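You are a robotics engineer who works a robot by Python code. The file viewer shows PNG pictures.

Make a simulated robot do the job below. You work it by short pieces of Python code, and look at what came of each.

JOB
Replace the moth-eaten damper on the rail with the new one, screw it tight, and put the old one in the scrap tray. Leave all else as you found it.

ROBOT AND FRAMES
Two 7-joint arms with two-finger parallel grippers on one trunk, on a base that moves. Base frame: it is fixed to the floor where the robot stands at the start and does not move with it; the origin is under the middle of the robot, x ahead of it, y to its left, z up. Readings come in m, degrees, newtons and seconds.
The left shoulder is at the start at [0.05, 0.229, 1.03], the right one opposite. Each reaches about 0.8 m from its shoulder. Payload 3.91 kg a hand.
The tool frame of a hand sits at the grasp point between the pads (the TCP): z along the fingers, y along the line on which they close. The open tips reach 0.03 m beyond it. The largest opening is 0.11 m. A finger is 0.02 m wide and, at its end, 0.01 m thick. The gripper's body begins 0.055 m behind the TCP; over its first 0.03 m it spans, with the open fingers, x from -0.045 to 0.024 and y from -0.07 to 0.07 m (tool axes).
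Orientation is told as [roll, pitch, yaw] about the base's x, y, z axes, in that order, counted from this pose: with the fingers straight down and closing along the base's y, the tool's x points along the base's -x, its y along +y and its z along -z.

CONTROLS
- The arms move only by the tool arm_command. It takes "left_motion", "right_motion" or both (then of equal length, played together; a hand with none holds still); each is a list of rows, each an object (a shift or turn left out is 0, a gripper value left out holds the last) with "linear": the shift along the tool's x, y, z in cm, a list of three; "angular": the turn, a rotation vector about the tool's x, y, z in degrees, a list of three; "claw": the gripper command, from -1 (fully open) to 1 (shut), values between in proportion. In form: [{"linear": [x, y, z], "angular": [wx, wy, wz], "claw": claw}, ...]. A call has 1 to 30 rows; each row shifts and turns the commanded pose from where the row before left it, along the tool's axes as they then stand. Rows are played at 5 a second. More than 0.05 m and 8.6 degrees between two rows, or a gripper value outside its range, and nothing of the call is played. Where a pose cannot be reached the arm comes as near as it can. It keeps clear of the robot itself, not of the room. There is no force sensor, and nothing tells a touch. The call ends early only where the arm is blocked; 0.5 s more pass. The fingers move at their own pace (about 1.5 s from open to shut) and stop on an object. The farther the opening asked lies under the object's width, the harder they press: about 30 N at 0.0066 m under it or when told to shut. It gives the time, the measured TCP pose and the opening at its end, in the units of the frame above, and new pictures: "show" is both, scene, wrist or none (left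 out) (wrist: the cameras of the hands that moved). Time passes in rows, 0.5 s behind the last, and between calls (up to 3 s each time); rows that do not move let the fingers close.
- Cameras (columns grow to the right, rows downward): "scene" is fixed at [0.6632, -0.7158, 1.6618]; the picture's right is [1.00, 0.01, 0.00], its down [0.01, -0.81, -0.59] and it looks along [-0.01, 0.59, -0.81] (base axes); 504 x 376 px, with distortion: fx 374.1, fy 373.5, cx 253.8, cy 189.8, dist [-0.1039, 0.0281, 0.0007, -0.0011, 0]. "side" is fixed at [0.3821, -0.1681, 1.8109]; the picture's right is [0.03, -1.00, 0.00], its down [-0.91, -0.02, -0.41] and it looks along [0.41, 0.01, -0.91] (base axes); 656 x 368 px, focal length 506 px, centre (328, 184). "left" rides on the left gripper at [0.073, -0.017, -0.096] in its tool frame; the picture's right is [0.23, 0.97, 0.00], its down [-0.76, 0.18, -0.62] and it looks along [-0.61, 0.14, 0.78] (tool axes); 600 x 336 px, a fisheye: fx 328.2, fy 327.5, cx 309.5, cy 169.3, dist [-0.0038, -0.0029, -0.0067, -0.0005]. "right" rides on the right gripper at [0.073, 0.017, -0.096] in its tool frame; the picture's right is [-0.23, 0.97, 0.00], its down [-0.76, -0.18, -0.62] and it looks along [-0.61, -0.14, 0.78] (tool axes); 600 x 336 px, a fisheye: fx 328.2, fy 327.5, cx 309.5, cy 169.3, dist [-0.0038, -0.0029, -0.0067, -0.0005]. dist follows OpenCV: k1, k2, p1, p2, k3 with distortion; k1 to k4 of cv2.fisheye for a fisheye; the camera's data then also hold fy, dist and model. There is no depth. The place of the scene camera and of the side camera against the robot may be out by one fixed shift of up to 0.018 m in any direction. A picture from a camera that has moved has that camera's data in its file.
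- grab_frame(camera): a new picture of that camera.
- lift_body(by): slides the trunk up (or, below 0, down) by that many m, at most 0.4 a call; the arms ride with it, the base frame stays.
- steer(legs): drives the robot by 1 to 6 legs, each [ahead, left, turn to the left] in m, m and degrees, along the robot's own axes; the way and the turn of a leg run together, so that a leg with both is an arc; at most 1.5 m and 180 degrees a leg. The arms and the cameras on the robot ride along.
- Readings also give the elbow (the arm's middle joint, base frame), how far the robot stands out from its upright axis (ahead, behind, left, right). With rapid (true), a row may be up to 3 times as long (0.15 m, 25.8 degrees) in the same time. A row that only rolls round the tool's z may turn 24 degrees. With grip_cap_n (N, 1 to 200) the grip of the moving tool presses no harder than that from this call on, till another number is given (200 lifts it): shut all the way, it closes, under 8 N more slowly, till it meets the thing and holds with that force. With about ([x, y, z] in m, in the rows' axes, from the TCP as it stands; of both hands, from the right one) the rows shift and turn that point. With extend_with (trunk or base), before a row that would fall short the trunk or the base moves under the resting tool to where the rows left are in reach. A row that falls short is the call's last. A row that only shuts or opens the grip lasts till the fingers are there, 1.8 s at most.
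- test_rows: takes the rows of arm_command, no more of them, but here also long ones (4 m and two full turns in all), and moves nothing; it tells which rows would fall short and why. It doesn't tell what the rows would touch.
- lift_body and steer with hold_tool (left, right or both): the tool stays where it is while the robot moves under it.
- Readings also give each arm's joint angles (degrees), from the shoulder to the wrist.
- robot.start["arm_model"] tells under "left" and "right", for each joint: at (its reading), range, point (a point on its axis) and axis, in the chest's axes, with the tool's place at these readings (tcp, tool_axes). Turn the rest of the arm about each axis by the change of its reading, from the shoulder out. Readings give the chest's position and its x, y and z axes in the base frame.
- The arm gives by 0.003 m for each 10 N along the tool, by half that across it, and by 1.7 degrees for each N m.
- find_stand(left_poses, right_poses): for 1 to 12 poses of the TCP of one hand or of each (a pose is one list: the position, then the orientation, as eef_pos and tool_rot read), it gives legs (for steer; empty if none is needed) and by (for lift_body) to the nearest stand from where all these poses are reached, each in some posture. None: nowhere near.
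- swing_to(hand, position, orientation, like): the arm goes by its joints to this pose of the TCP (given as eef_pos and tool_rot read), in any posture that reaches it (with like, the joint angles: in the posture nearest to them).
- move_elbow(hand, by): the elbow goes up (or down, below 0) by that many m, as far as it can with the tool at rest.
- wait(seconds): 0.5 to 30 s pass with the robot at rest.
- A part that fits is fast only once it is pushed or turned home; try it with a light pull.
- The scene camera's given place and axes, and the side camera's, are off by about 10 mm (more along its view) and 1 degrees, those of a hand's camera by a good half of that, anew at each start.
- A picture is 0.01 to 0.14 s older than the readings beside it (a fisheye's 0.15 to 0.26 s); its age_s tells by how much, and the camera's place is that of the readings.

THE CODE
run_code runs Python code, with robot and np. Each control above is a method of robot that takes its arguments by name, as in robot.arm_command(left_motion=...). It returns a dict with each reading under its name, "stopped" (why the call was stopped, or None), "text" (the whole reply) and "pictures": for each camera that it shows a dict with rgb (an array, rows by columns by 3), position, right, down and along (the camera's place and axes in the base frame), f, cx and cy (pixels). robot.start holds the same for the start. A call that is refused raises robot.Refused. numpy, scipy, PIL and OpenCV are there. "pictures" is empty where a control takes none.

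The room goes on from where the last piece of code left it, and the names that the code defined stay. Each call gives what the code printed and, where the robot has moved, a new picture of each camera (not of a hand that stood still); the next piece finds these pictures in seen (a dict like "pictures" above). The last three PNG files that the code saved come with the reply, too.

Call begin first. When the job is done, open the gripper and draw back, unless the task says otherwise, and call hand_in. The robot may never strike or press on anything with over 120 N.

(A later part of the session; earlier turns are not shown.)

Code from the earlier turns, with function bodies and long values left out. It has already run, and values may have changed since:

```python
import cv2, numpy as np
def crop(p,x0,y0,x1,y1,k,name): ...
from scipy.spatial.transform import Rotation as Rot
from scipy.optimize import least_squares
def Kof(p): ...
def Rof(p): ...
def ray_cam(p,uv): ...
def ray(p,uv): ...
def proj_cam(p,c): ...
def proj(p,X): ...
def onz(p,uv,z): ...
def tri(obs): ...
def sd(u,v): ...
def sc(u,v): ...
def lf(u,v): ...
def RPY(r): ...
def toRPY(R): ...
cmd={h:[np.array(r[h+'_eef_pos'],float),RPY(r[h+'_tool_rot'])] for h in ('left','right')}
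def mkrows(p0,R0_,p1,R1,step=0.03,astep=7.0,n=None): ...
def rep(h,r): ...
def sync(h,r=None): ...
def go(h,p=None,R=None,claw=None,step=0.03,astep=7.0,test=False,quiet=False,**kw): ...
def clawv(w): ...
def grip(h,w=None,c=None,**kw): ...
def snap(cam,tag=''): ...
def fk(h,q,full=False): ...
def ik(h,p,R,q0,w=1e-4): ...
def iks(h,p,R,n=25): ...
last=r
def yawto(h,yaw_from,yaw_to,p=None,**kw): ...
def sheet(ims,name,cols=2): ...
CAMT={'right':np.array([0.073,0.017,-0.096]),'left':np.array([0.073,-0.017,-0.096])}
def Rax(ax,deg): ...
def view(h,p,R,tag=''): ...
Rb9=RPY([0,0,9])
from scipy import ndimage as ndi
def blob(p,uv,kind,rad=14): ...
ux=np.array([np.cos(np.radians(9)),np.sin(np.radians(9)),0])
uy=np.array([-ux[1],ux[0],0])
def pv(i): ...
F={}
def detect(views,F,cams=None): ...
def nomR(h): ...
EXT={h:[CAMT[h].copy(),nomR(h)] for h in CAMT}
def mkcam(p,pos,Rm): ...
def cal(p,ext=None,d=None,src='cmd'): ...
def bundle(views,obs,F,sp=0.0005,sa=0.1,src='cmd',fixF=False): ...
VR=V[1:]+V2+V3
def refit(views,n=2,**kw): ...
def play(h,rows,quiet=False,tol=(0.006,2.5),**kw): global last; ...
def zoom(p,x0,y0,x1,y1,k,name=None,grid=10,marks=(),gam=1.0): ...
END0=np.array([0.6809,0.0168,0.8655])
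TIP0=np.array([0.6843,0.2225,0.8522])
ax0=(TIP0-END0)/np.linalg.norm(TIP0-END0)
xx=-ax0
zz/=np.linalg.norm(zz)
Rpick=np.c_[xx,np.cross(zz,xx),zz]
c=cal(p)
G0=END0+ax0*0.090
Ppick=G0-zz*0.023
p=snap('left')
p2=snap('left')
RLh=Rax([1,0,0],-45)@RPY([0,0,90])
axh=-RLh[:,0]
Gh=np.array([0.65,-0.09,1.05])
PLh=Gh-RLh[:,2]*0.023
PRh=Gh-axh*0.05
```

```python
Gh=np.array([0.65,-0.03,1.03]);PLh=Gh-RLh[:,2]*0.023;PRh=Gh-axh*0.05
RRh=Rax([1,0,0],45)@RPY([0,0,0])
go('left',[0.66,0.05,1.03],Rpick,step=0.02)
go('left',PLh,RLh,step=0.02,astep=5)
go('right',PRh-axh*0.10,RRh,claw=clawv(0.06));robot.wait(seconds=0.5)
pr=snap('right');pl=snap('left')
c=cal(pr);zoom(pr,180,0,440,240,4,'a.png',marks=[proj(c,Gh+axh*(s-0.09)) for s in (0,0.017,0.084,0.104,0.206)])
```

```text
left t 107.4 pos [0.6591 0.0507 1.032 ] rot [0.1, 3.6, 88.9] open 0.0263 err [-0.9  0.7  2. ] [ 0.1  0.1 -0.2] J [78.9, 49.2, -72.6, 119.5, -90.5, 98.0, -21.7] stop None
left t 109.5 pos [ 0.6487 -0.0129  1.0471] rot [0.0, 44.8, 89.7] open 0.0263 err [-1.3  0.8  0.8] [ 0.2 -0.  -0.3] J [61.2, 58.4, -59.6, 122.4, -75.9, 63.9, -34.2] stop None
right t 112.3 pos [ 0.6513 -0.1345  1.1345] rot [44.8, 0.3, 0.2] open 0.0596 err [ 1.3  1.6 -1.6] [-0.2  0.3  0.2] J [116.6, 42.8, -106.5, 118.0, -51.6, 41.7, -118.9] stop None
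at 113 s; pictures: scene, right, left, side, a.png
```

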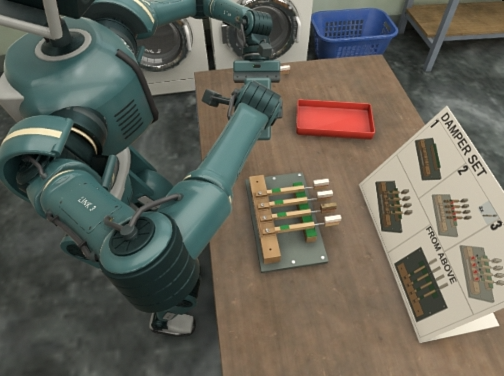

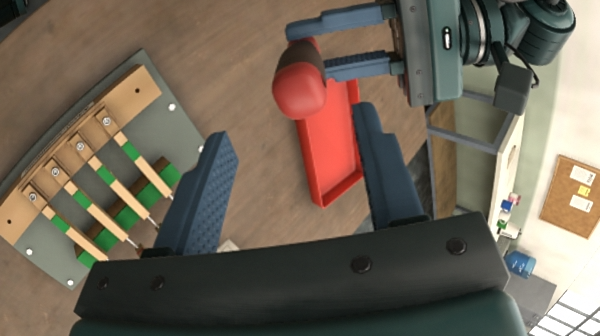

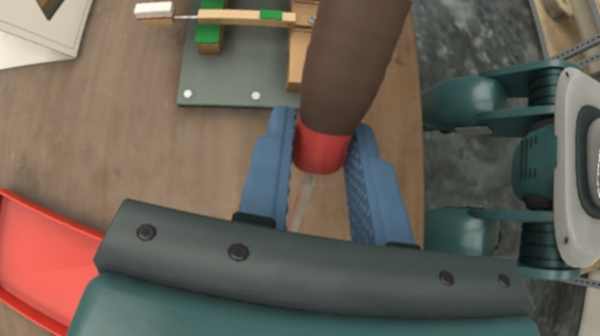

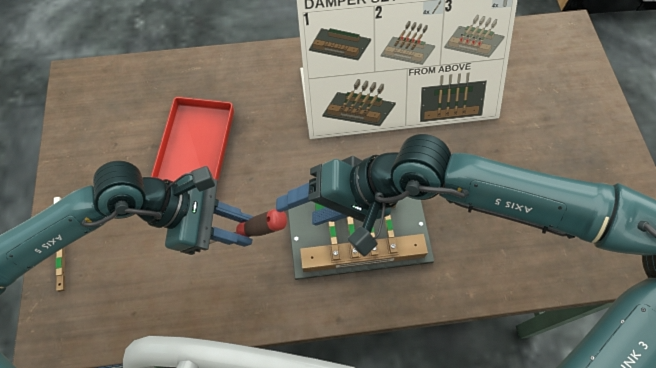

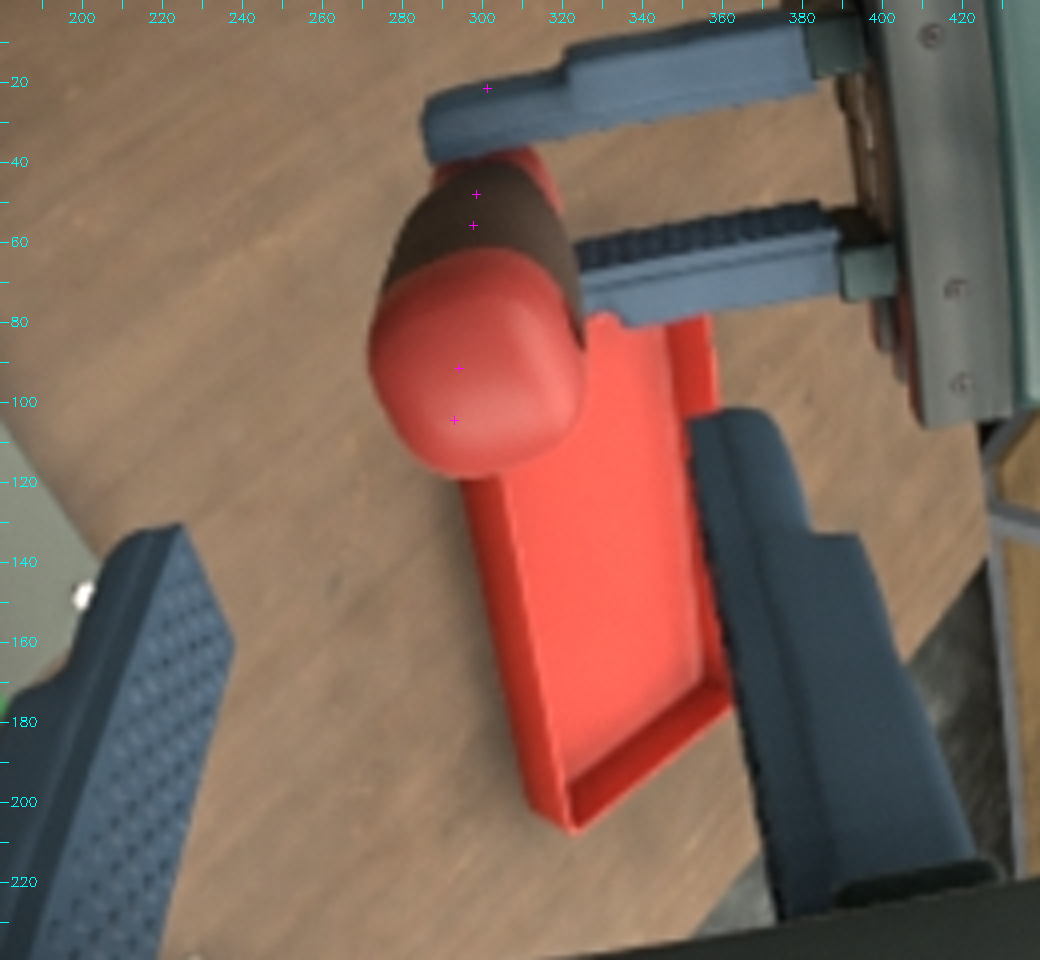

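```python
obs,D=refit(VR,n=1,sp=0.001,sa=0.15)
M=[]
for i,p in enumerate(VR):
    tp,tR=p['cmd']['right'];cp=tp+tR@CAMT['right']
    M.append(np.r_[(p['position']-cp)*1000,(p['meas']['right'][0]-tp)*1000,D[i][:3]*1000])
M=np.array(M);print(M.round(1));print([np.corrcoef(M[:,i],M[:,6+i])[0,1].round(2) for i in range(3)],[np.corrcoef(M[:,3+i],M[:,6+i])[0,1].round(2) for i in range(3)])
go('right',PRh-axh*0.03,step=0.02)
go('right',PRh,step=0.01);robot.wait(seconds=1)
pr=snap('right');pl=snap('left')
c=cal(pr);zoom(pr,180,0,440,240,4,'a.png',marks=[proj(c,Gh+axh*(s-0.09)) for s in (0,0.017,0.084,0.104,0.206)])
```

```text
rms px 0.32 max 3.6 ext [[ 8.2128 10.414  -7.3336  0.0716 -0.2768 -0.4806]]
150
g1 [ 0.6957 -0.1687  0.9061]
g2 [ 0.7013 -0.2041  0.9061]
g3 [ 0.7069 -0.2398  0.9061]
g4 [ 0.7126 -0.2753  0.9061]
hL [ 0.6483 -0.1316  0.8919]
hR [ 0.679  -0.3251  0.892 ]
s1 [ 0.6553 -0.1751  0.9037]
s2 [ 0.661  -0.2106  0.9038]
s3 [ 0.6667 -0.2461  0.9038]
s4 [ 0.6723 -0.2816  0.9038]
[[-0.45 -0.1   0.86  0.03 -0.01  0.01]
 [-0.09 -0.38  0.72  0.02  0.01 -0.05]
 [ 0.52  0.05  0.38  0.05 -0.01 -0.1 ]
 [ 0.01  0.55 -0.17 -0.01  0.04 -0.08]
 [-0.53 -0.02  0.62  0.01 -0.02  0.08]
 [-0.3  -0.27  0.04  0.02 -0.01 -0.06]
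 [ 0.14  0.05  0.36  0.03  0.05 -0.02]
 [ 0.53 -0.33  0.48 -0.02  0.02  0.03]
 [ 0.79 -0.1  -0.15 -0.02 -0.03 -0.01]
 [-0.56 -0.    0.28 -0.02 -0.   -0.08]
 [ 0.31  0.15  0.07 -0.02 -0.04  0.11]
 [ 0.21  0.23 -0.68  0.    0.01  0.05]
 [ 0.23 -0.09  0.12 -0.03 -0.03  0.03]
 [-0.18  0.25 -0.49 -0.01  0.02  0.04]
 [-0.58  0.54 -1.03  0.02  0.04  0.02]
 [-0.22 -0.46 -0.97 -0.04  0.03  0.  ]
 [ 0.18 -0.03 -0.62 -0.02  0.    0.03]]
[[ 1.  -0.3  0.6  0.1 -0.2  0.9 -0.4 -0.1  0.9]
 [ 0.7 -0.4 -0.5 -0.1 -0.1  0.8 -0.1 -0.4  0.7]
 [ 2.4 -0.2  0.6  0.5  0.9  0.7  0.5  0.1  0.4]
 [ 1.9 -0.3  0.5  0.9 -0.   1.1  0.   0.6 -0.2]
 [-0.1 -1.3  0.4 -0.3 -0.3  1.1 -0.5 -0.   0.6]
 [-0.9 -1.5  0.4  0.3 -2.3  0.2 -0.3 -0.3  0. ]
 [-0.4 -0.4  0.6  0.3 -0.3  0.6  0.1  0.   0.4]
 [ 1.9 -1.5  0.9 -0.4 -1.7  2.1  0.5 -0.3  0.5]
 [ 1.3 -0.6 -1.4  1.6 -0.4 -0.9  0.8 -0.1 -0.1]
 [-0.3 -0.4 -0.4 -1.2  0.3  0.9 -0.6 -0.   0.3]
 [ 0.7  0.5 -1.4 -0.4 -1.4  1.   0.3  0.1  0.1]
 [ 0.8 -1.1 -2.1 -1.7 -0.2 -0.8  0.2  0.2 -0.7]
 [ 2.3 -0.6 -0.5  1.4 -0.1 -1.   0.2 -0.1  0.1]
 [ 1.4  1.1 -0.6 -0.  -0.6  1.  -0.2  0.2 -0.5]
 [ 0.4  0.4 -1.2 -1.6  1.3 -1.1 -0.6  0.5 -1. ]
 [-0.2 -0.7 -2.5  1.5 -0.9 -1.5 -0.2 -0.5 -1. ]
 [ 2.4 -2.3 -0.5  1.6  0.  -0.3  0.2 -0.  -0.6]]
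[np.float64(0.6), np.float64(0.47), np.float64(0.71)] [np.float64(0.41), np.float64(0.51), np.float64(0.69)]
right t 113.9 pos [ 0.6521 -0.0861  1.0855] rot [44.8, 0.3, 0.1] open 0.0596 err [ 2.1  0.5 -1.1] [-0.2  0.3  0.1] J [113.5, 32.4, -112.0, 116.4, -58.6, 30.7, -113.2] stop None
right t 114.9 pos [ 0.6507 -0.0653  1.0637] rot [44.8, 0.2, 0.1] open 0.0596 err [ 0.7  0.1 -1.7] [-0.2  0.2  0.1] J [112.0, 27.3, -114.1, 114.6, -61.8, 26.4, -110.2] stop None
at 116 s; pictures: scene, right, side, a.png
```

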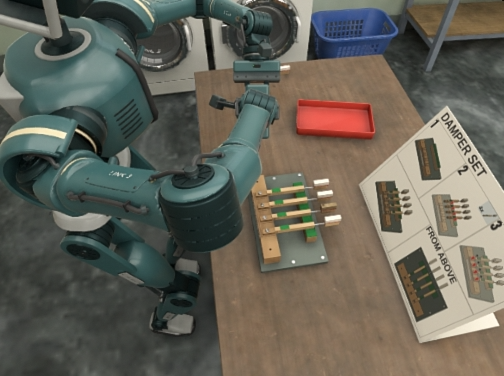

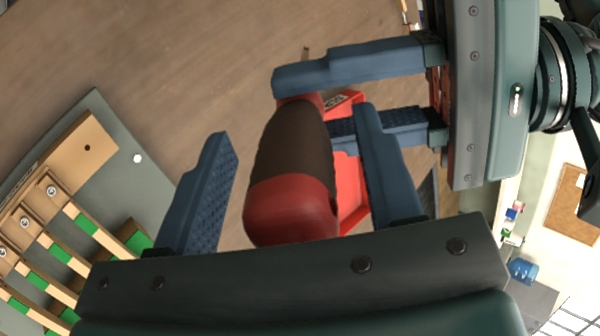

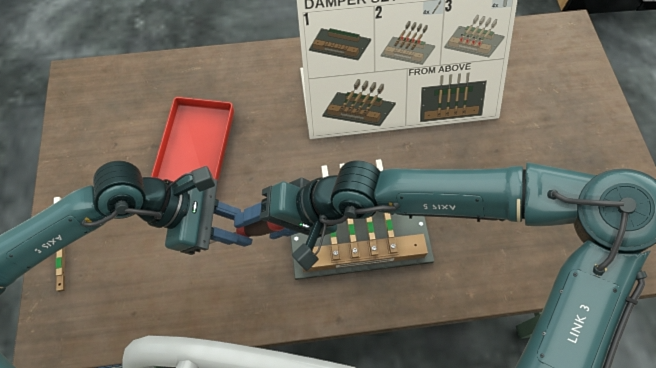

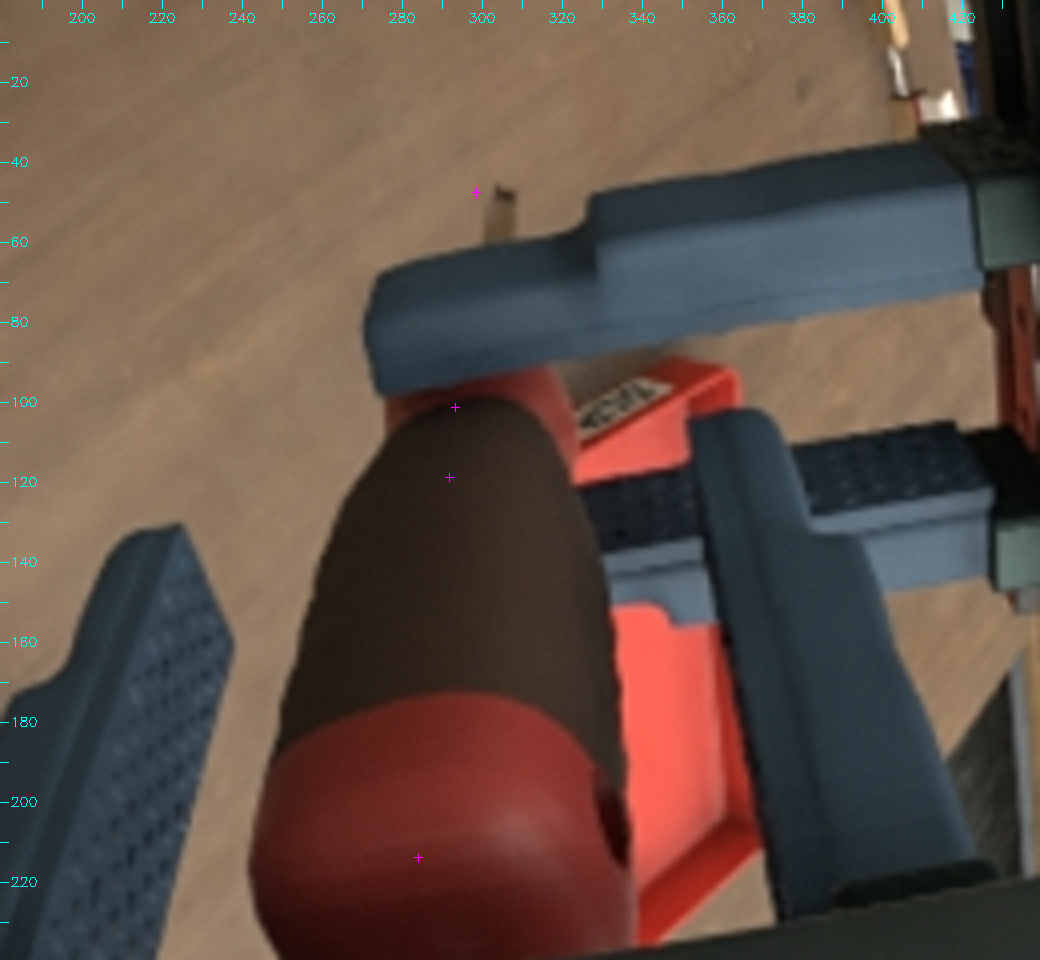

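```python
Rn=RRh@Rax([1,0,0],-1.1);print(RRh.T@Rn[:,2])
go('right',PRh+RRh@np.array([0.0008,0.0026,0]),Rn)
grip('right',c=1);robot.wait(seconds=0.5)
pa=snap('right')
grip('left',w=0.06)
HAND={'L':[cmd['left'][0].copy(),cmd['left'][1].copy()],'R':[cmd['right'][0].copy(),cmd['right'][1].copy()]}
go('left',cmd['left'][0]-RLh[:,2]*0.07,step=0.015);robot.wait(seconds=0.5)
pr=snap('right');pl=snap('left')
c=cal(pr);tp,tR=cmd['right']
zoom(pr,180,0,440,240,4,'a.png',marks=[proj(c,tp+tR[:,2]*(s-0.04)) for s in (0,0.017,0.084,0.104,0.206)])
```

```text
[0.     0.0192 0.9998]
right t 116.5 pos [ 0.6504 -0.0632  1.0674] rot [45.7, 0.2, 0.2] open 0.0596 err [1.2 0.3 0.2] [-0.4  0.2  0.2] J [111.7, 27.7, -113.7, 114.9, -61.9, 25.8, -110.3] stop None
right t 117.5 pos [ 0.6504 -0.0633  1.0673] rot [46.3, 0.2, 0.1] open 0.0288 err [1.2 0.2 0.1] [0.2 0.2 0.1] J [111.4, 28.0, -113.6, 115.0, -61.9, 25.5, -110.5] stop None
left t 118.8 pos [ 0.6488 -0.0133  1.047 ] rot [0.1, 44.7, 89.7] open 0.0605 err [-1.2  0.4  0.7] [ 0.3  0.1 -0.4] J [61.3, 58.3, -59.6, 122.4, -75.9, 64.0, -34.1] stop None
left t 120.2 pos [0.6495 0.0365 1.0966] rot [0.1, 44.7, 89.8] open 0.0605 err [-0.5  0.7  0.8] [ 0.3  0.1 -0.3] J [64.4, 65.4, -53.2, 120.9, -64.9, 71.0, -38.9] stop None
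at 121 s; pictures: scene, right, left, side, a.png
```

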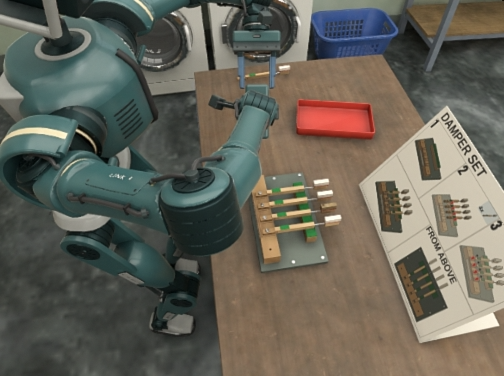

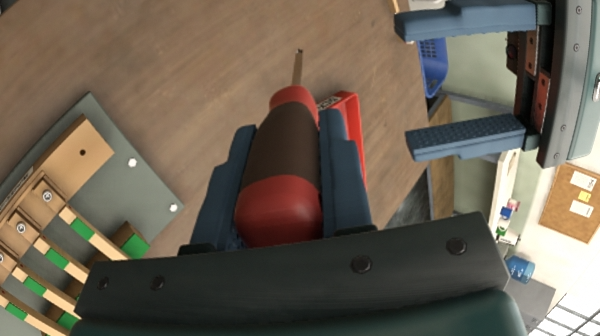

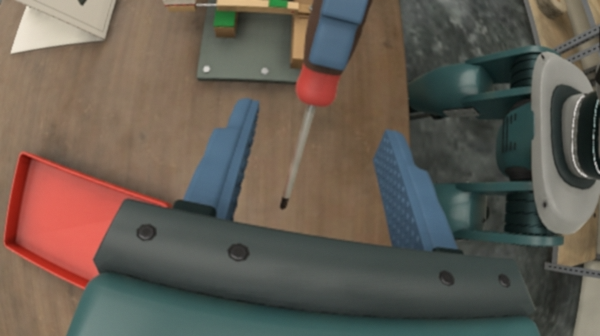

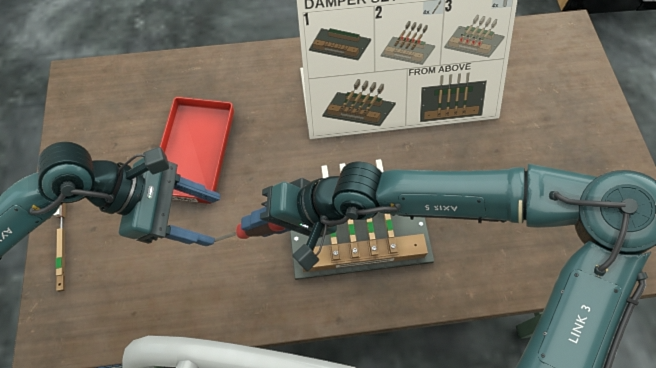

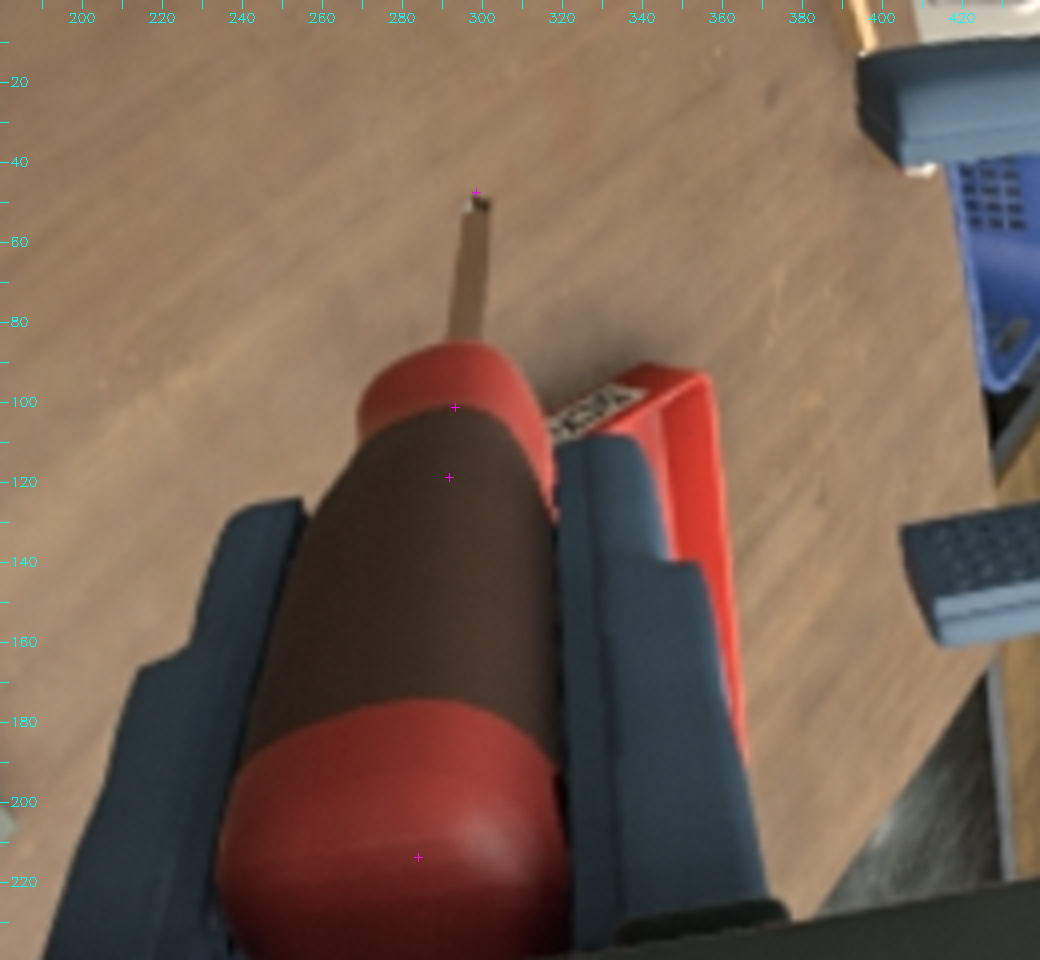

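```python
S3=F['s3'][1].copy()
def sidepose(yaw,tilt,back,up,lat=0.0):
    R=RPY([0,0,yaw])@Rax([0,1,0],tilt);hx=RPY([0,0,yaw])[:,0];hy=RPY([0,0,yaw])[:,1]
    return S3+hx*back+hy*lat+[0,0,up],R
for yaw,tilt in ((-36,-50),(-60,-50),(-81,-50),(-20,-50)):
    p_,R_=sidepose(yaw,tilt,0.05,0.06,0.0)
    q,e=ik('left',p_,R_,np.array([80,20,-90,100,-90,60,-120.]))
    c=mkcam(pl,p_+R_@EXT['left'][0],R_@EXT['left'][1])
    print(yaw,p_,q.round(0),round(e,5),fk('left',q,True)[2][3].round(2),'cam',c['position'],proj(c,S3),proj(c,S3+[0,0,0.03]))
```

```text
-36 [ 0.6262 -0.2167  0.9638] [  74.   11. -102.  123. -161.   79.  -95.] 0.0 [0.62 0.15 1.11] cam [ 0.5051 -0.1572  0.9703] [323.0815  70.9626] [313.4622 119.3451]
-60 [ 0.6417 -0.2028  0.9638] [  71.   25.  -95.  122. -149.   52. -128.] 0.0 [0.59 0.22 1.1 ] cam [ 0.5553 -0.0992  0.9703] [323.0815  70.9626] [313.4622 119.3451]
-81 [ 0.6588 -0.1967  0.9638] [  79.   29. -100.  113. -113.   30. -170.] 0.0 [0.6  0.24 1.14] cam [ 0.6153 -0.0691  0.9703] [323.0815  70.9626] [313.4622 119.3451]
-20 [ 0.6197 -0.229   0.9638] [  79.   -1. -106.  118. -155.   94.  -76.] 0.0 [0.62 0.08 1.14] cam [ 0.4869 -0.2052  0.9703] [323.0815  70.9626] [313.4622 119.3451]
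at 121 s; pictures: none, as the robot has not moved
```

```python
go('right',[0.655,-0.15,1.14],RRh,step=0.025)
go('right',[S3[0],S3[1],1.13],Rb9,step=0.025,astep=6)
go('right',[S3[0],S3[1],1.10],step=0.015)
PLv,RLv=sidepose(-60,-50,0.05,0.06)
grip('left',w=0.11)
pm,_=sidepose(-60,-50,0.2,0.12)
go('left',[0.63,0.03,1.08],[0,0,0],test=True)
go('left',[0.63,0.03,1.08],[0,0,0])
go('left',pm,RLv,test=True)
```

```text
right t 122.2 pos [ 0.6557 -0.15    1.1397] rot [45.1, 0.3, 0.1] open 0.029 err [ 0.7  0.  -0.3] [0.1 0.3 0.1] J [115.7, 45.7, -105.5, 118.2, -51.1, 43.7, -121.1] stop None
right t 124.4 pos [ 0.6676 -0.2457  1.1301] rot [0.3, -0.2, 9.0] open 0.029 err [0.9 0.4 0.1] [ 0.3 -0.2  0. ] J [130.3, 34.6, -115.5, 110.8, -59.7, 78.8, -123.3] stop None
right t 125.3 pos [ 0.6659 -0.2454  1.1001] rot [0.4, -0.2, 9.0] open 0.029 err [-0.8  0.7  0.1] [ 0.4 -0.1  0. ] J [127.4, 34.6, -116.9, 112.9, -63.2, 75.5, -121.4] stop None
left t 126.2 pos [0.6508 0.0358 1.096 ] rot [0.1, 44.7, 89.8] open 0.1095 err [0.8 0.  0.2] [ 0.3  0.1 -0.3] J [65.0, 65.6, -54.4, 120.9, -64.8, 70.3, -39.3] stop None
every row is in reach
left t 129.6 pos [0.6301 0.0309 1.0827] rot [0.3, 0.1, -0.4] open 0.1095 err [0.1 0.9 2.7] [ 0.3  0.1 -0.4] J [90.3, 44.8, -75.4, 122.9, -81.6, 102.6, -101.2] stop None
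left hand would fall short: row 6, 7, 8, 9, 10, 11 (row 6: joint 4 at its end (1 is at the shoulder); short by 0.003 m and 2.0 degrees; the last pose is in reach with the trunk moved by -0.2 m; with extend_with the robot looks for a place from which the rows are in reach)
at 130 s; pictures: scene, right, left, side
```

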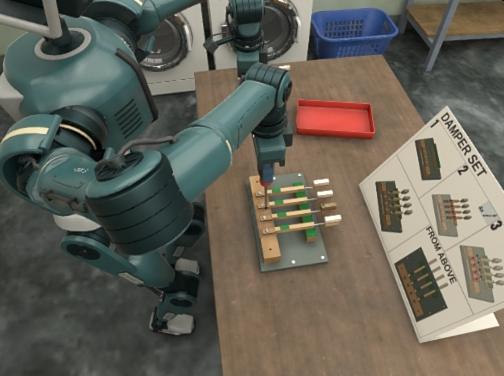

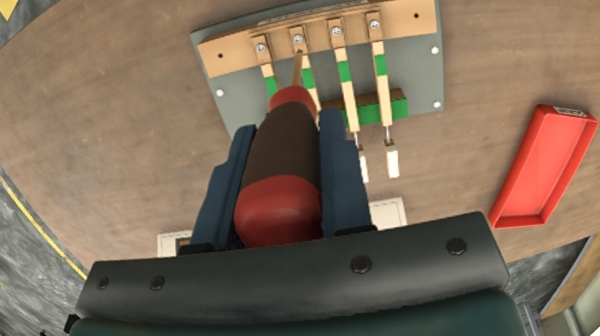

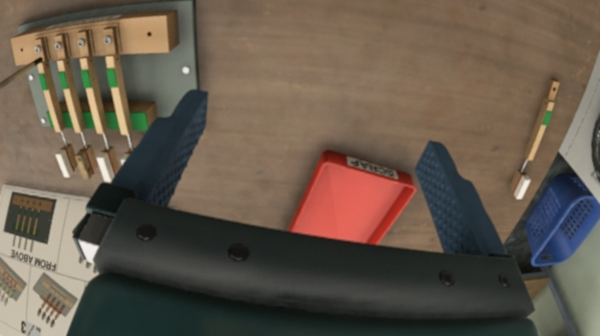

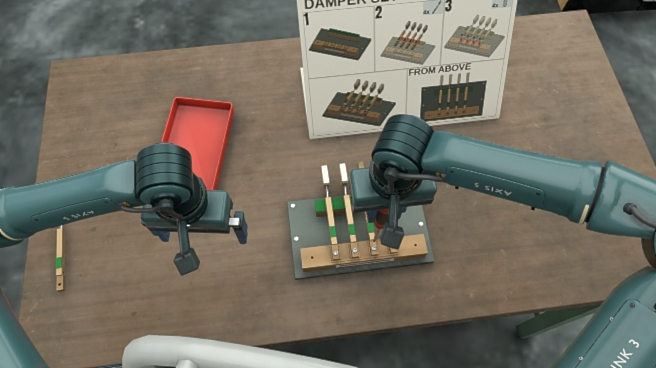

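```python
def gos(h,p=None,R=None,**kw):
    p=cmd[h][0] if p is None else np.array(p,float)
    if R is None: R=cmd[h][1]
    elif np.ndim(R)==1: R=RPY(R)
    rows=mkrows(cmd[h][0],cmd[h][1],p,R,0.045,8)
    t=robot.test_rows(**{h+'_motion':rows[:30]})['text']
    if 'every row' not in t: print(t); raise RuntimeError('not in reach')
    return go(h,p,R,**kw)
PLw=np.array([0.70,-0.09,1.0])
gos('left',PLw,RLv)
gos('left',PLv,step=0.02);robot.wait(seconds=0.5)
pl=snap('left');pr=snap('right')
c=cal(pl);tp,tR=cmd['right']
zoom(pl,250,20,400,170,7,'a.png',marks=[proj(c,S3),proj(c,tp+tR[:,2]*0.166)])
```

```text
left t 132.3 pos [ 0.6985 -0.0895  1.0012] rot [0.2, -49.7, -60.4] open 0.1095 err [-1.5  0.5  1.2] [ 0.3  0.  -0.2] J [67.7, 46.9, -80.8, 123.8, -123.1, 44.9, -158.2] stop None
left t 134.0 pos [ 0.6401 -0.2019  0.965 ] rot [0.1, -49.6, -60.1] open 0.1095 err [-1.6  0.9  1.2] [ 0.4  0.1 -0. ] J [60.0, 25.1, -84.7, 122.6, -147.9, 57.6, -138.4] stop None
at 135 s; pictures: scene, left, side, a.png
```

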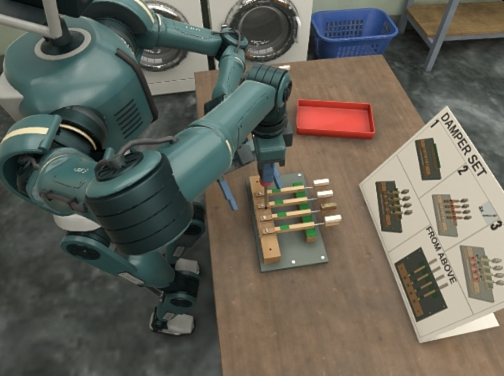

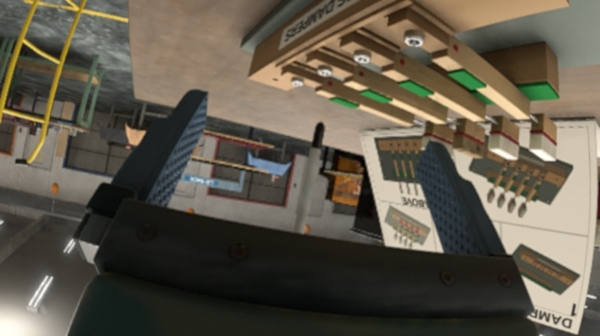

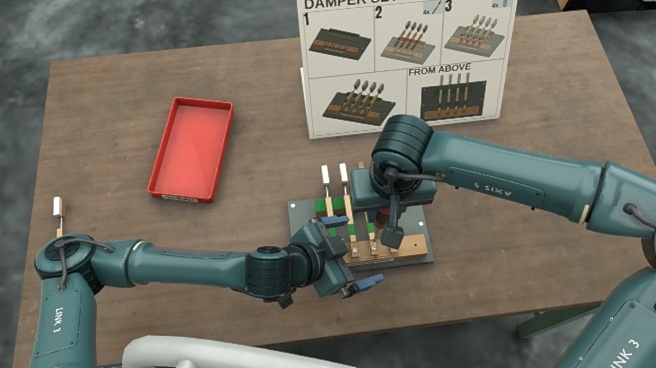

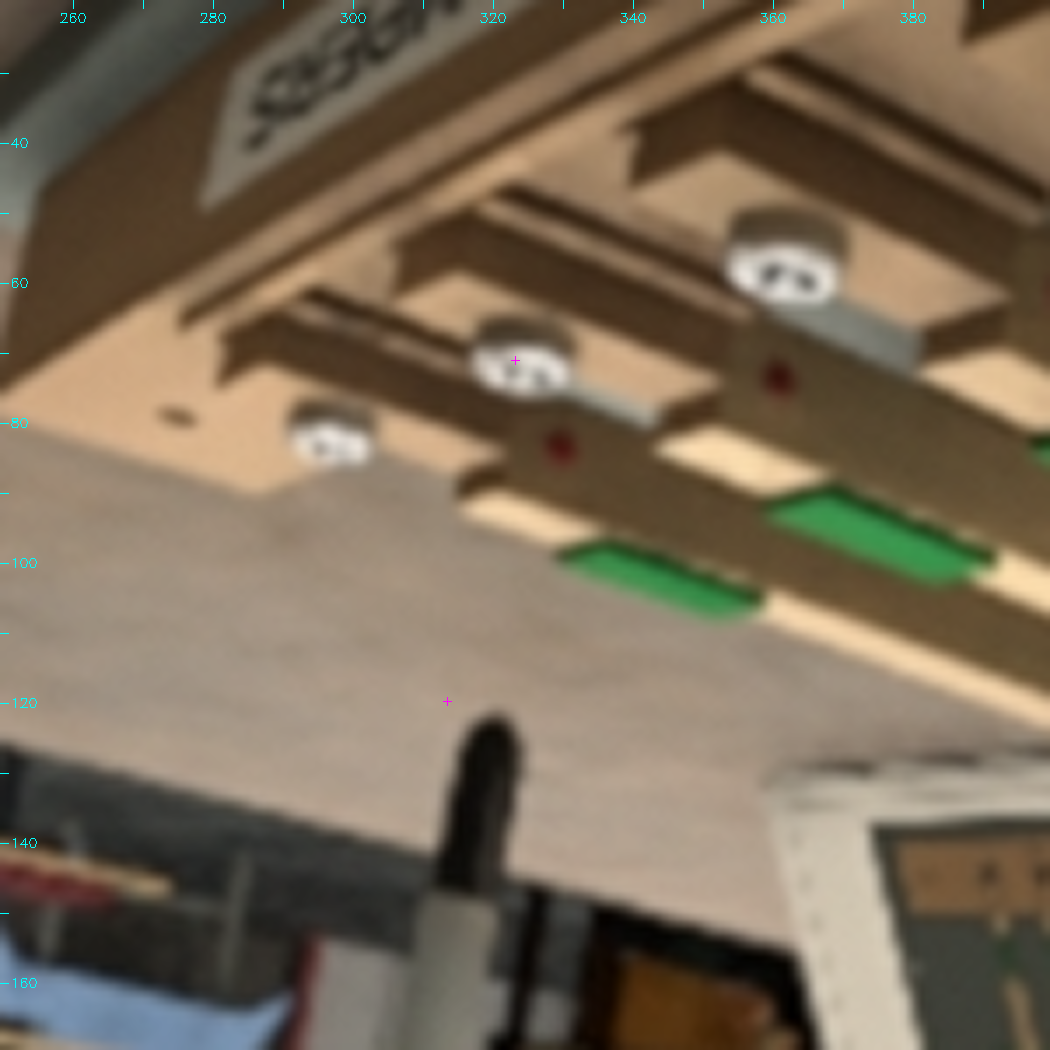

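```python
def zoomr(p,cx,cy,w,h,k,marks=(),gam=1.0,rot=True,label=None):
    im=p['rgb'] if isinstance(p,dict) else p
    M=np.array([[k,0,-k*(cx-w/2)],[0,k,-k*(cy-h/2)]],float)
    c=cv2.warpAffine(im,M,(int(w*k),int(h*k)),flags=cv2.INTER_CUBIC)
    if gam!=1: c=(255*(c/255.)**gam).astype(np.uint8)
    for m in marks:
        q=M@np.r_[m[0],m[1],1];cv2.drawMarker(c,(int(round(q[0])),int(round(q[1]))),(255,0,255),cv2.MARKER_CROSS,7,1)
    if rot: c=np.ascontiguousarray(c[::-1,::-1])
    if label: cv2.putText(c,str(label),(5,18),0,0.55,(0,255,255),1)
    return c
go('right',[S3[0],S3[1],1.088],step=0.01)
T=[];y0=9
for y in (9,-36,-81,-126,-171,-216,-261):
    if y!=y0: yawto('right',y0,y)
    y0=y;robot.wait(seconds=0.6)
    T.append((y,snap('left'),snap('right')))
sheet([zoomr(t[1],318,100,50,90,6,gam=0.6,label=t[0]) for t in T],'a.png',4)
sheet([zoomr(t[2],298,50,60,50,6,rot=False,label=t[0]) for t in T],'b.png',4)
```

```text
right t 135.2 pos [ 0.6676 -0.2455  1.0882] rot [0.3, -0.1, 9.0] open 0.029 err [0.9 0.6 0.2] [ 0.3 -0.1  0. ] J [127.0, 34.1, -118.7, 113.2, -63.7, 73.7, -121.4] stop None
right t 137.4 pos [ 0.6679 -0.2456  1.0885] rot [-0.1, -0.1, -36.0] open 0.029 err [1.2 0.5 0.5] [-0.1 -0.  -0. ] J [132.2, 31.2, -124.9, 112.9, -59.5, 69.5, -79.2] stop None
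right t 139.5 pos [ 0.6678 -0.2481  1.0868] rot [-0.2, 0.0, -81.0] open 0.029 err [ 1.1 -2.  -1.2] [-0.   0.2  0. ] J [134.2, 29.9, -127.6, 112.8, -57.4, 67.5, -35.7] stop None
right t 141.8 pos [ 0.6674 -0.2481  1.0869] rot [0.0, 0.1, -125.9] open 0.029 err [ 0.7 -2.  -1.1] [ 0.1 -0.1  0.1] J [134.3, 30.0, -127.7, 113.1, -57.6, 67.2, 9.5] stop None
right t 143.9 pos [ 0.6683 -0.2468  1.0873] rot [-0.1, 0.0, -171.4] open 0.029 err [ 1.6 -0.7 -0.7] [ 0.1  0.  -0.4] J [134.9, 29.6, -128.4, 113.0, -57.0, 66.7, 54.3] stop None
right t 146.2 pos [ 0.6682 -0.2467  1.0874] rot [-0.2, -0.1, 144.2] open 0.029 err [ 1.5 -0.6 -0.6] [ 0.2 -0.   0.2] J [134.3, 30.0, -127.6, 113.1, -57.7, 67.2, 99.4] stop None
right t 148.4 pos [ 0.6666 -0.2456  1.0874] rot [-0.2, 0.0, 98.9] open 0.029 err [-0.1  0.5 -0.6] [ 0.  -0.2 -0.1] J [135.0, 29.6, -128.3, 113.3, -57.3, 66.7, 144.6] stop None
at 149 s; pictures: scene, right, side, a.png, b.png
```

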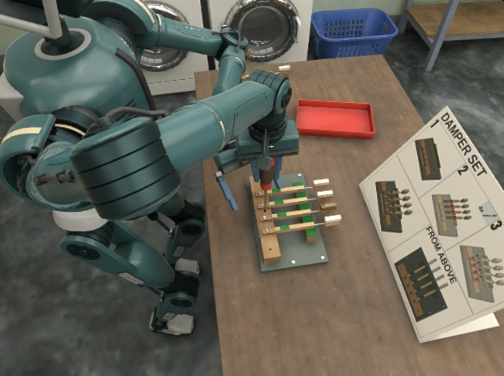

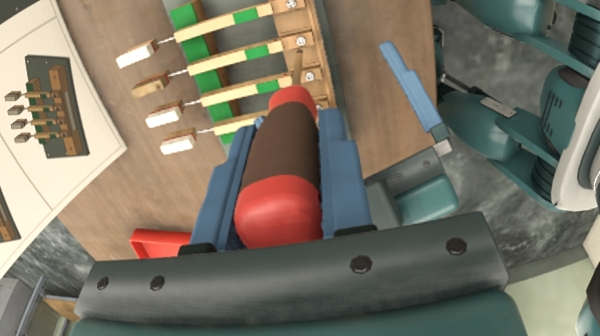

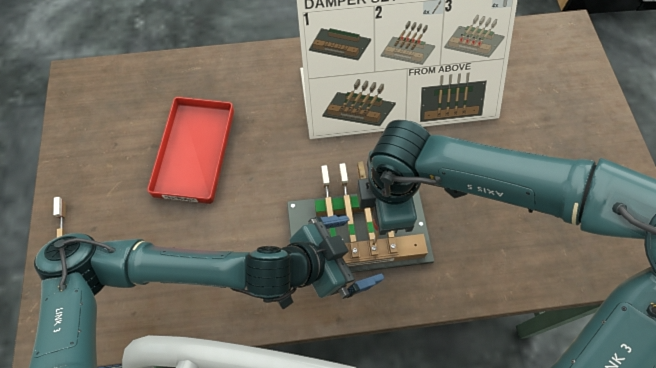

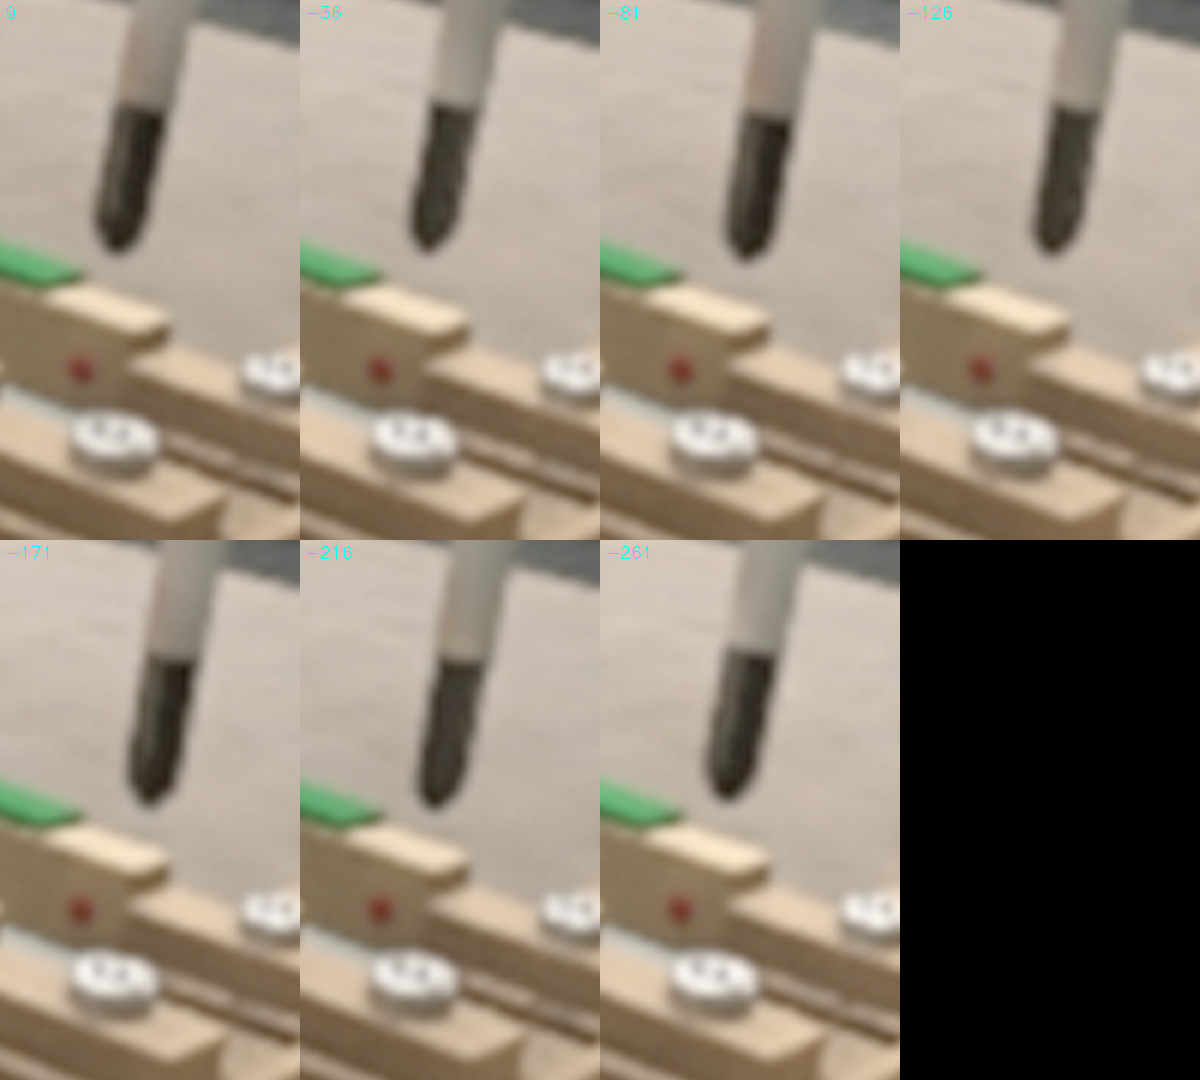

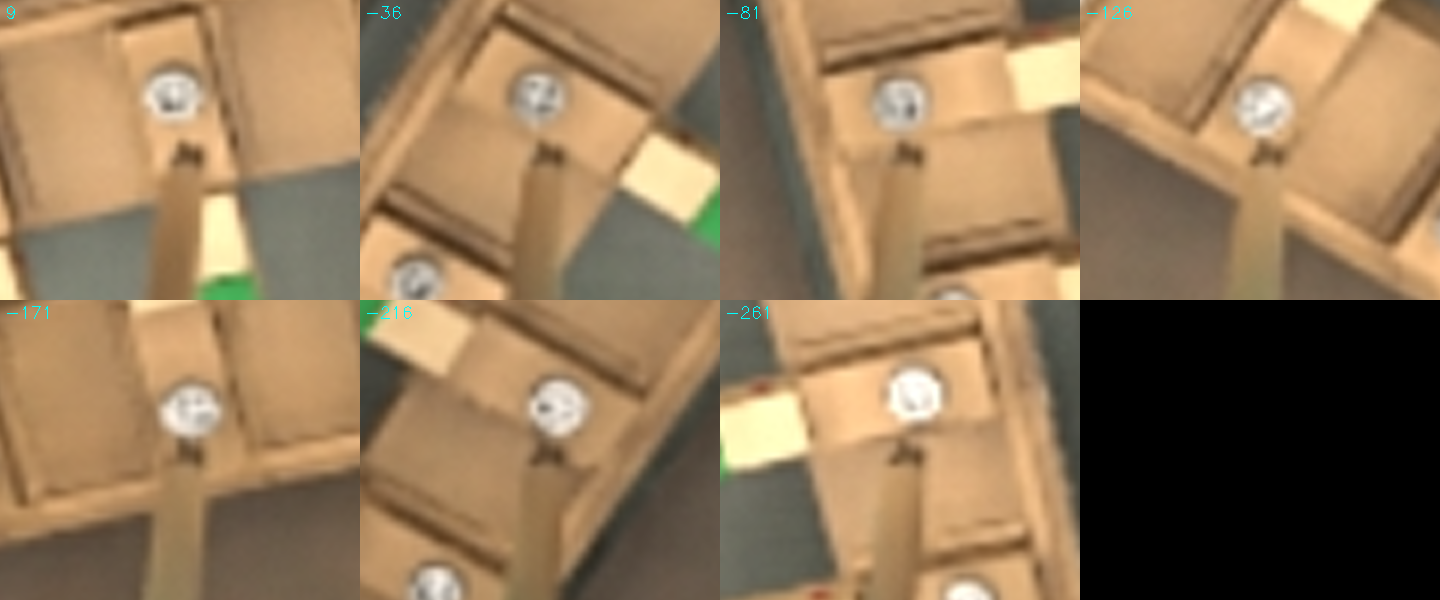

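```python
def pnp(p,excl=(),sp=0.002,sa=0.3,verbose=False,thr=1.5):
    d=np.zeros(6);Fs={k:v for k,v in F.items() if k not in excl}
    for it,t in enumerate((6,thr)):
        c=cal(p,d=d);ob=[o for o in detect([p],Fs,[c]) if np.linalg.norm(proj(c,F[o[1]][1])-o[2])<t]
        if len(ob)<2: print('pnp few',len(ob));break
        Xs=np.array([F[o[1]][1] for o in ob]);U=np.array([o[2] for o in ob])
        s=least_squares(lambda d:np.r_[(proj(cal(p,d=d),Xs)-U).ravel()/0.25,d[:3]/sp,d[3:]/np.radians(sa)],d,loss='soft_l1',x_scale=1e-3);d=s.x
    if verbose: print(len(ob),[o[1] for o in ob],(d*np.r_[[1000]*3,[57.3]*3]).round(2),(np.sqrt((s.fun[:2*len(ob)]**2).mean())*.25).round(2))
    p['d']=d;return cal(p,d=d)
def rect(c,X,w,h,res=0.0001):
    # top view, ux up, uy to the left
    a=(np.arange(int(w/res))-int(w/res)/2+.5)*res;b=(np.arange(int(h/res))-int(h/res)/2+.5)*res
    A,B=np.meshgrid(a,b);Pn=X+(-B.ravel())[:,None]*ux+(-A.ravel())[:,None]*uy
    uv=proj(c,Pn).reshape(*A.shape,2).astype(np.float32)
    return cv2.remap(c['rgb'],uv[...,0],uv[...,1],cv2.INTER_CUBIC)
cr=[cal(p,d=D[i]) for i,p in enumerate(VR)]
ims=[rect(c,S3+[0,0,0.001],0.014,0.014,0.00007) for c in cr[:13]]
ims.append(np.mean(ims,0).astype(np.uint8));sheet(ims,'a.png',5)
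for t in T: pnp(t[2],verbose=True)
pnp(T[0][1],verbose=True);
```

```text
8 ['s1', 'g1', 's2', 'g2', 's3', 'g3', 's4', 'hR'] [ 0.82  1.78 -0.24  0.04 -0.03 -0.14] 0.21
6 ['s2', 'g2', 's3', 'g3', 's4', 'hR'] [ 1.19  0.76  0.1  -0.01 -0.    0.23] 0.11
5 ['s2', 's3', 'g3', 's4', 'g4'] [ 0.95  0.32 -1.39 -0.03  0.    0.15] 0.13
6 ['s1', 's2', 's3', 's4', 'g4', 'hR'] [ 1.2   0.46  0.06 -0.   -0.05 -0.07] 0.11
6 ['s1', 's2', 's3', 's4', 'hL', 'hR'] [ 1.57  0.27 -0.72  0.04 -0.01 -0.07] 0.09
6 ['s1', 's2', 'g2', 's3', 'g3', 's4'] [ 1.84 -0.16 -1.    0.15  0.05  0.02] 0.16
5 ['s2', 'g2', 's3', 'g3', 'g4'] [ 1.16  0.29  0.19  0.02  0.02 -0.13] 0.14
4 ['g1', 'g2', 'g3', 'g4'] [-0.75  0.6   0.28  0.32  0.04 -0.32] 0.08
at 149 s; pictures: a.png
```

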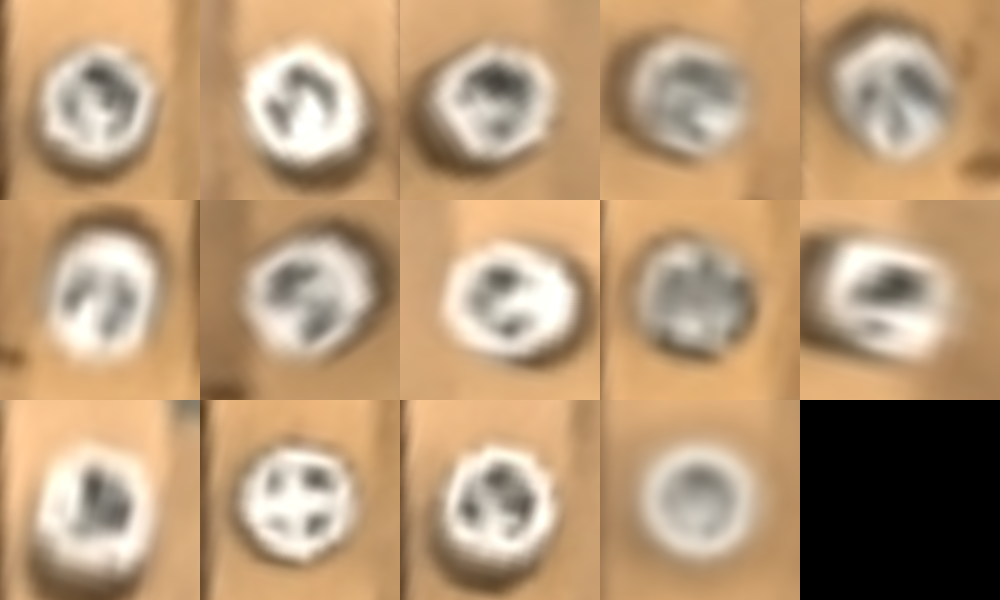

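```python
def dark(p,uv,rx=12,ry=22,thr=None):
    im=p['rgb'].astype(float).mean(2);k=6
    x0,y0=int(uv[0]-rx),int(uv[1]-ry);c=cv2.resize(im[y0:y0+2*ry,x0:x0+2*rx],None,fx=k,fy=k,interpolation=cv2.INTER_CUBIC)
    thr=thr or 0.5*(np.percentile(c,3)+np.percentile(c,40))*0.85
    lab,n=ndi.label(c<thr);sz=ndi.sum(c<thr,lab,range(1,n+1));i=np.argmax(sz)+1
    yy,xx=np.nonzero(lab==i);Q=np.c_[(xx+.5)/k-.5+x0,(yy+.5)/k-.5+y0];m=Q.mean(0)
    w,v=np.linalg.eigh(np.cov(Q.T));a=v[:,1]*(-np.sign(v[1,1]));s=(Q-m)@a
    return m,m+a*s.max(),m+a*s.min(),len(Q)/k/k
cl=pnp(T[0][1]);dl=T[0][1]['d']
print(proj(cl,S3),proj(cl,S3+[0,0,0.018]))
dd=[dark(t[1],(322,114)) for t in T]
for d_ in dd: print(d_)
def tpose(p):
    tp,tR=p['cmd'][p['cam']];d=p['d'];return tp+d[:3],Rot.from_rotvec(d[3:]).as_matrix()@tR
def f(x):
    res=[]
    for t,d_ in zip(T,dd):
        tp,tR=tpose(t[2])
        res.append(proj(cl,tp+tR@x[:3])-d_[1]+x[4:6]);res.append(proj(cl,tp+tR@(x[:3]-[0,0,x[3]]))-d_[0]+x[4:6])
    res.append(x[4:6]*1.0)
    return np.concatenate(res)
s=least_squares(f,[0,0,0.166,0.007,0,0],x_scale=[1e-3]*4+[1,1]);print(s.x,s.fun.round(1))
TIP=s.x[:3].copy()
c0=mkcam(pr,EXT['right'][0],EXT['right'][1]);print(proj(c0,TIP))
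```

```text
[323.5288  71.7482] [317.9785 100.1108]
(array([321.2166, 115.8273]), array([323.9773, 102.8695]), array([318.6657, 127.8002]), 193.5)
(array([319.2691, 115.8309]), array([321.8784, 103.0077]), array([316.871 , 127.6166]), 174.7222222222222)
(array([316.4925, 114.46  ]), array([318.8249, 101.5969]), array([314.3409, 126.326 ]), 186.4722222222222)
(array([315.4546, 115.3766]), array([317.7792, 102.5584]), array([313.3185, 127.1554]), 175.83333333333334)
(array([316.01  , 113.8563]), array([318.4132, 100.7494]), array([313.7398, 126.2371]), 192.83333333333334)
(array([318.0762, 113.2282]), array([320.6451, 100.0954]), array([315.69  , 125.4266]), 180.66666666666666)
(array([319.4764, 114.5215]), array([322.1943, 101.6067]), array([316.9178, 126.6798]), 190.80555555555554)
[-0.0017  0.0001  0.1652  0.0079  0.7703  0.1809] [ 0.4 -0.3  0.6 -0.2 -0.3  0.5 -0.2  0.5  0.1 -1.  -0.1 -1.1  0.  -0.2 -0.2 -0.1  0.2 -0.   0.  -0.2 -0.2  0.2 -0.2  0.1 -0.6  0.8 -0.4  0.9  0.8
  0.2]
[299.0955  49.7477]
at 149 s; pictures: none, as the robot has not moved
```

```python
def setofs():
    global Rofs
    a=TIP/np.linalg.norm(TIP);v=np.cross([0,0,1.],a);Rofs=Rot.from_rotvec(v).as_matrix()
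setofs()
DS={'yaw':-261.0,'tip':None,'bias':np.zeros(3)}
def dpose(tip,yaw):
    R=RPY([0,0,yaw])@Rofs.T;return np.array(tip)-DS['bias']-R@TIP,R
def tipgo(tip=None,yaw=None,step=0.003,astep=8.0,quiet=False,tol=(0.012,4),pad=0):
    t0=cmd['right'][0]+cmd['right'][1]@TIP+DS['bias'];y0=DS['yaw']
    tip=np.array(DS['tip'] if tip is None else tip,float);yaw=y0 if yaw is None else yaw
    n=max(1,int(np.ceil(np.linalg.norm(tip-t0)/step-1e-6)),int(np.ceil(abs(yaw-y0)/astep-1e-6)))
    rows=[];pp,RR=cmd['right']
    for i in range(1,n+1):
        pn,Rn=dpose(t0+(tip-t0)*i/n,y0+(yaw-y0)*i/n);rows+=mkrows(pp,RR,pn,Rn,n=1);pp,RR=pn,Rn
    rows+=[{'linear':[0,0,0]}]*pad
    DS['yaw']=yaw;DS['tip']=tip
    return play('right',rows,quiet=quiet,tol=tol)
def look(excl=('s3',),w=0.5):
    global last
    last=robot.wait(seconds=w)
    pl=snap('left');pr=snap('right')
    cr=pnp(pr,excl=excl);cl=pnp(pl,excl=excl+('s1','s2','s4'))
    tp,tR=tpose(pr);tip=tp+tR@TIP
    yaw=np.degrees(Rot.from_matrix(tR@cmd['right'][1].T).as_rotvec())
    print('tip-S3 mm',((tip-S3)*1000).round(2),'cmd',((DS['tip']-S3)*1000).round(2),'yaw',DS['yaw'],'rot err',yaw.round(2))
    return tip,cl,cr
def panel(cl,cr,tip=None,label=None):
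    u=proj(cl,S3+[0,0,0.010]);mk=[] if tip is None else [proj(cl,tip)]
    a=zoomr(cl,u[0],u[1],60,70,8,gam=0.6,marks=mk,label=label)
    b=zoomr(cr,299,52,40,70/1.5,12,rot=False)
    return np.hstack([a,b[:a.shape[0]]])
ZT=0.905
tipgo([S3[0],S3[1],ZT+0.006],-261)
tip,cl,cr=look();A=[panel(cl,cr,tip)]
DS['bias']+=tip-DS['tip'];print(DS['bias'])
tipgo([S3[0],S3[1],ZT+0.003])
tip,cl,cr=look();A.append(panel(cl,cr,tip));sheet(A,'a.png',1)
```

```text
right t 150.0 pos [ 0.667  -0.246   1.0756] rot [-0.1, 0.5, 99.1] open 0.029 err [ 0.3  0.1 -0.6] [ 0.1 -0.1  0.1] J [133.9, 29.0, -129.1, 113.6, -58.6, 65.4, 145.2] stop None
tip-S3 mm [1.09 0.11 6.98] cmd [0.   0.   7.21] yaw -261 rot err [ 0.06  0.05 -0.13]
[ 0.0011  0.0001 -0.0002]
right t 151.1 pos [ 0.6663 -0.2456  1.0721] rot [-0.1, 0.4, 99.1] open 0.029 err [ 0.7  0.6 -1.3] [ 0.2 -0.   0.1] J [133.7, 29.0, -129.3, 114.1, -59.0, 64.9, 145.6] stop None
tip-S3 mm [-0.54  0.18  4.32] cmd [0.   0.   4.21] yaw -261 rot err [ 0.05  0.06 -0.17]
at 152 s; pictures: scene, right, side, a.png
```

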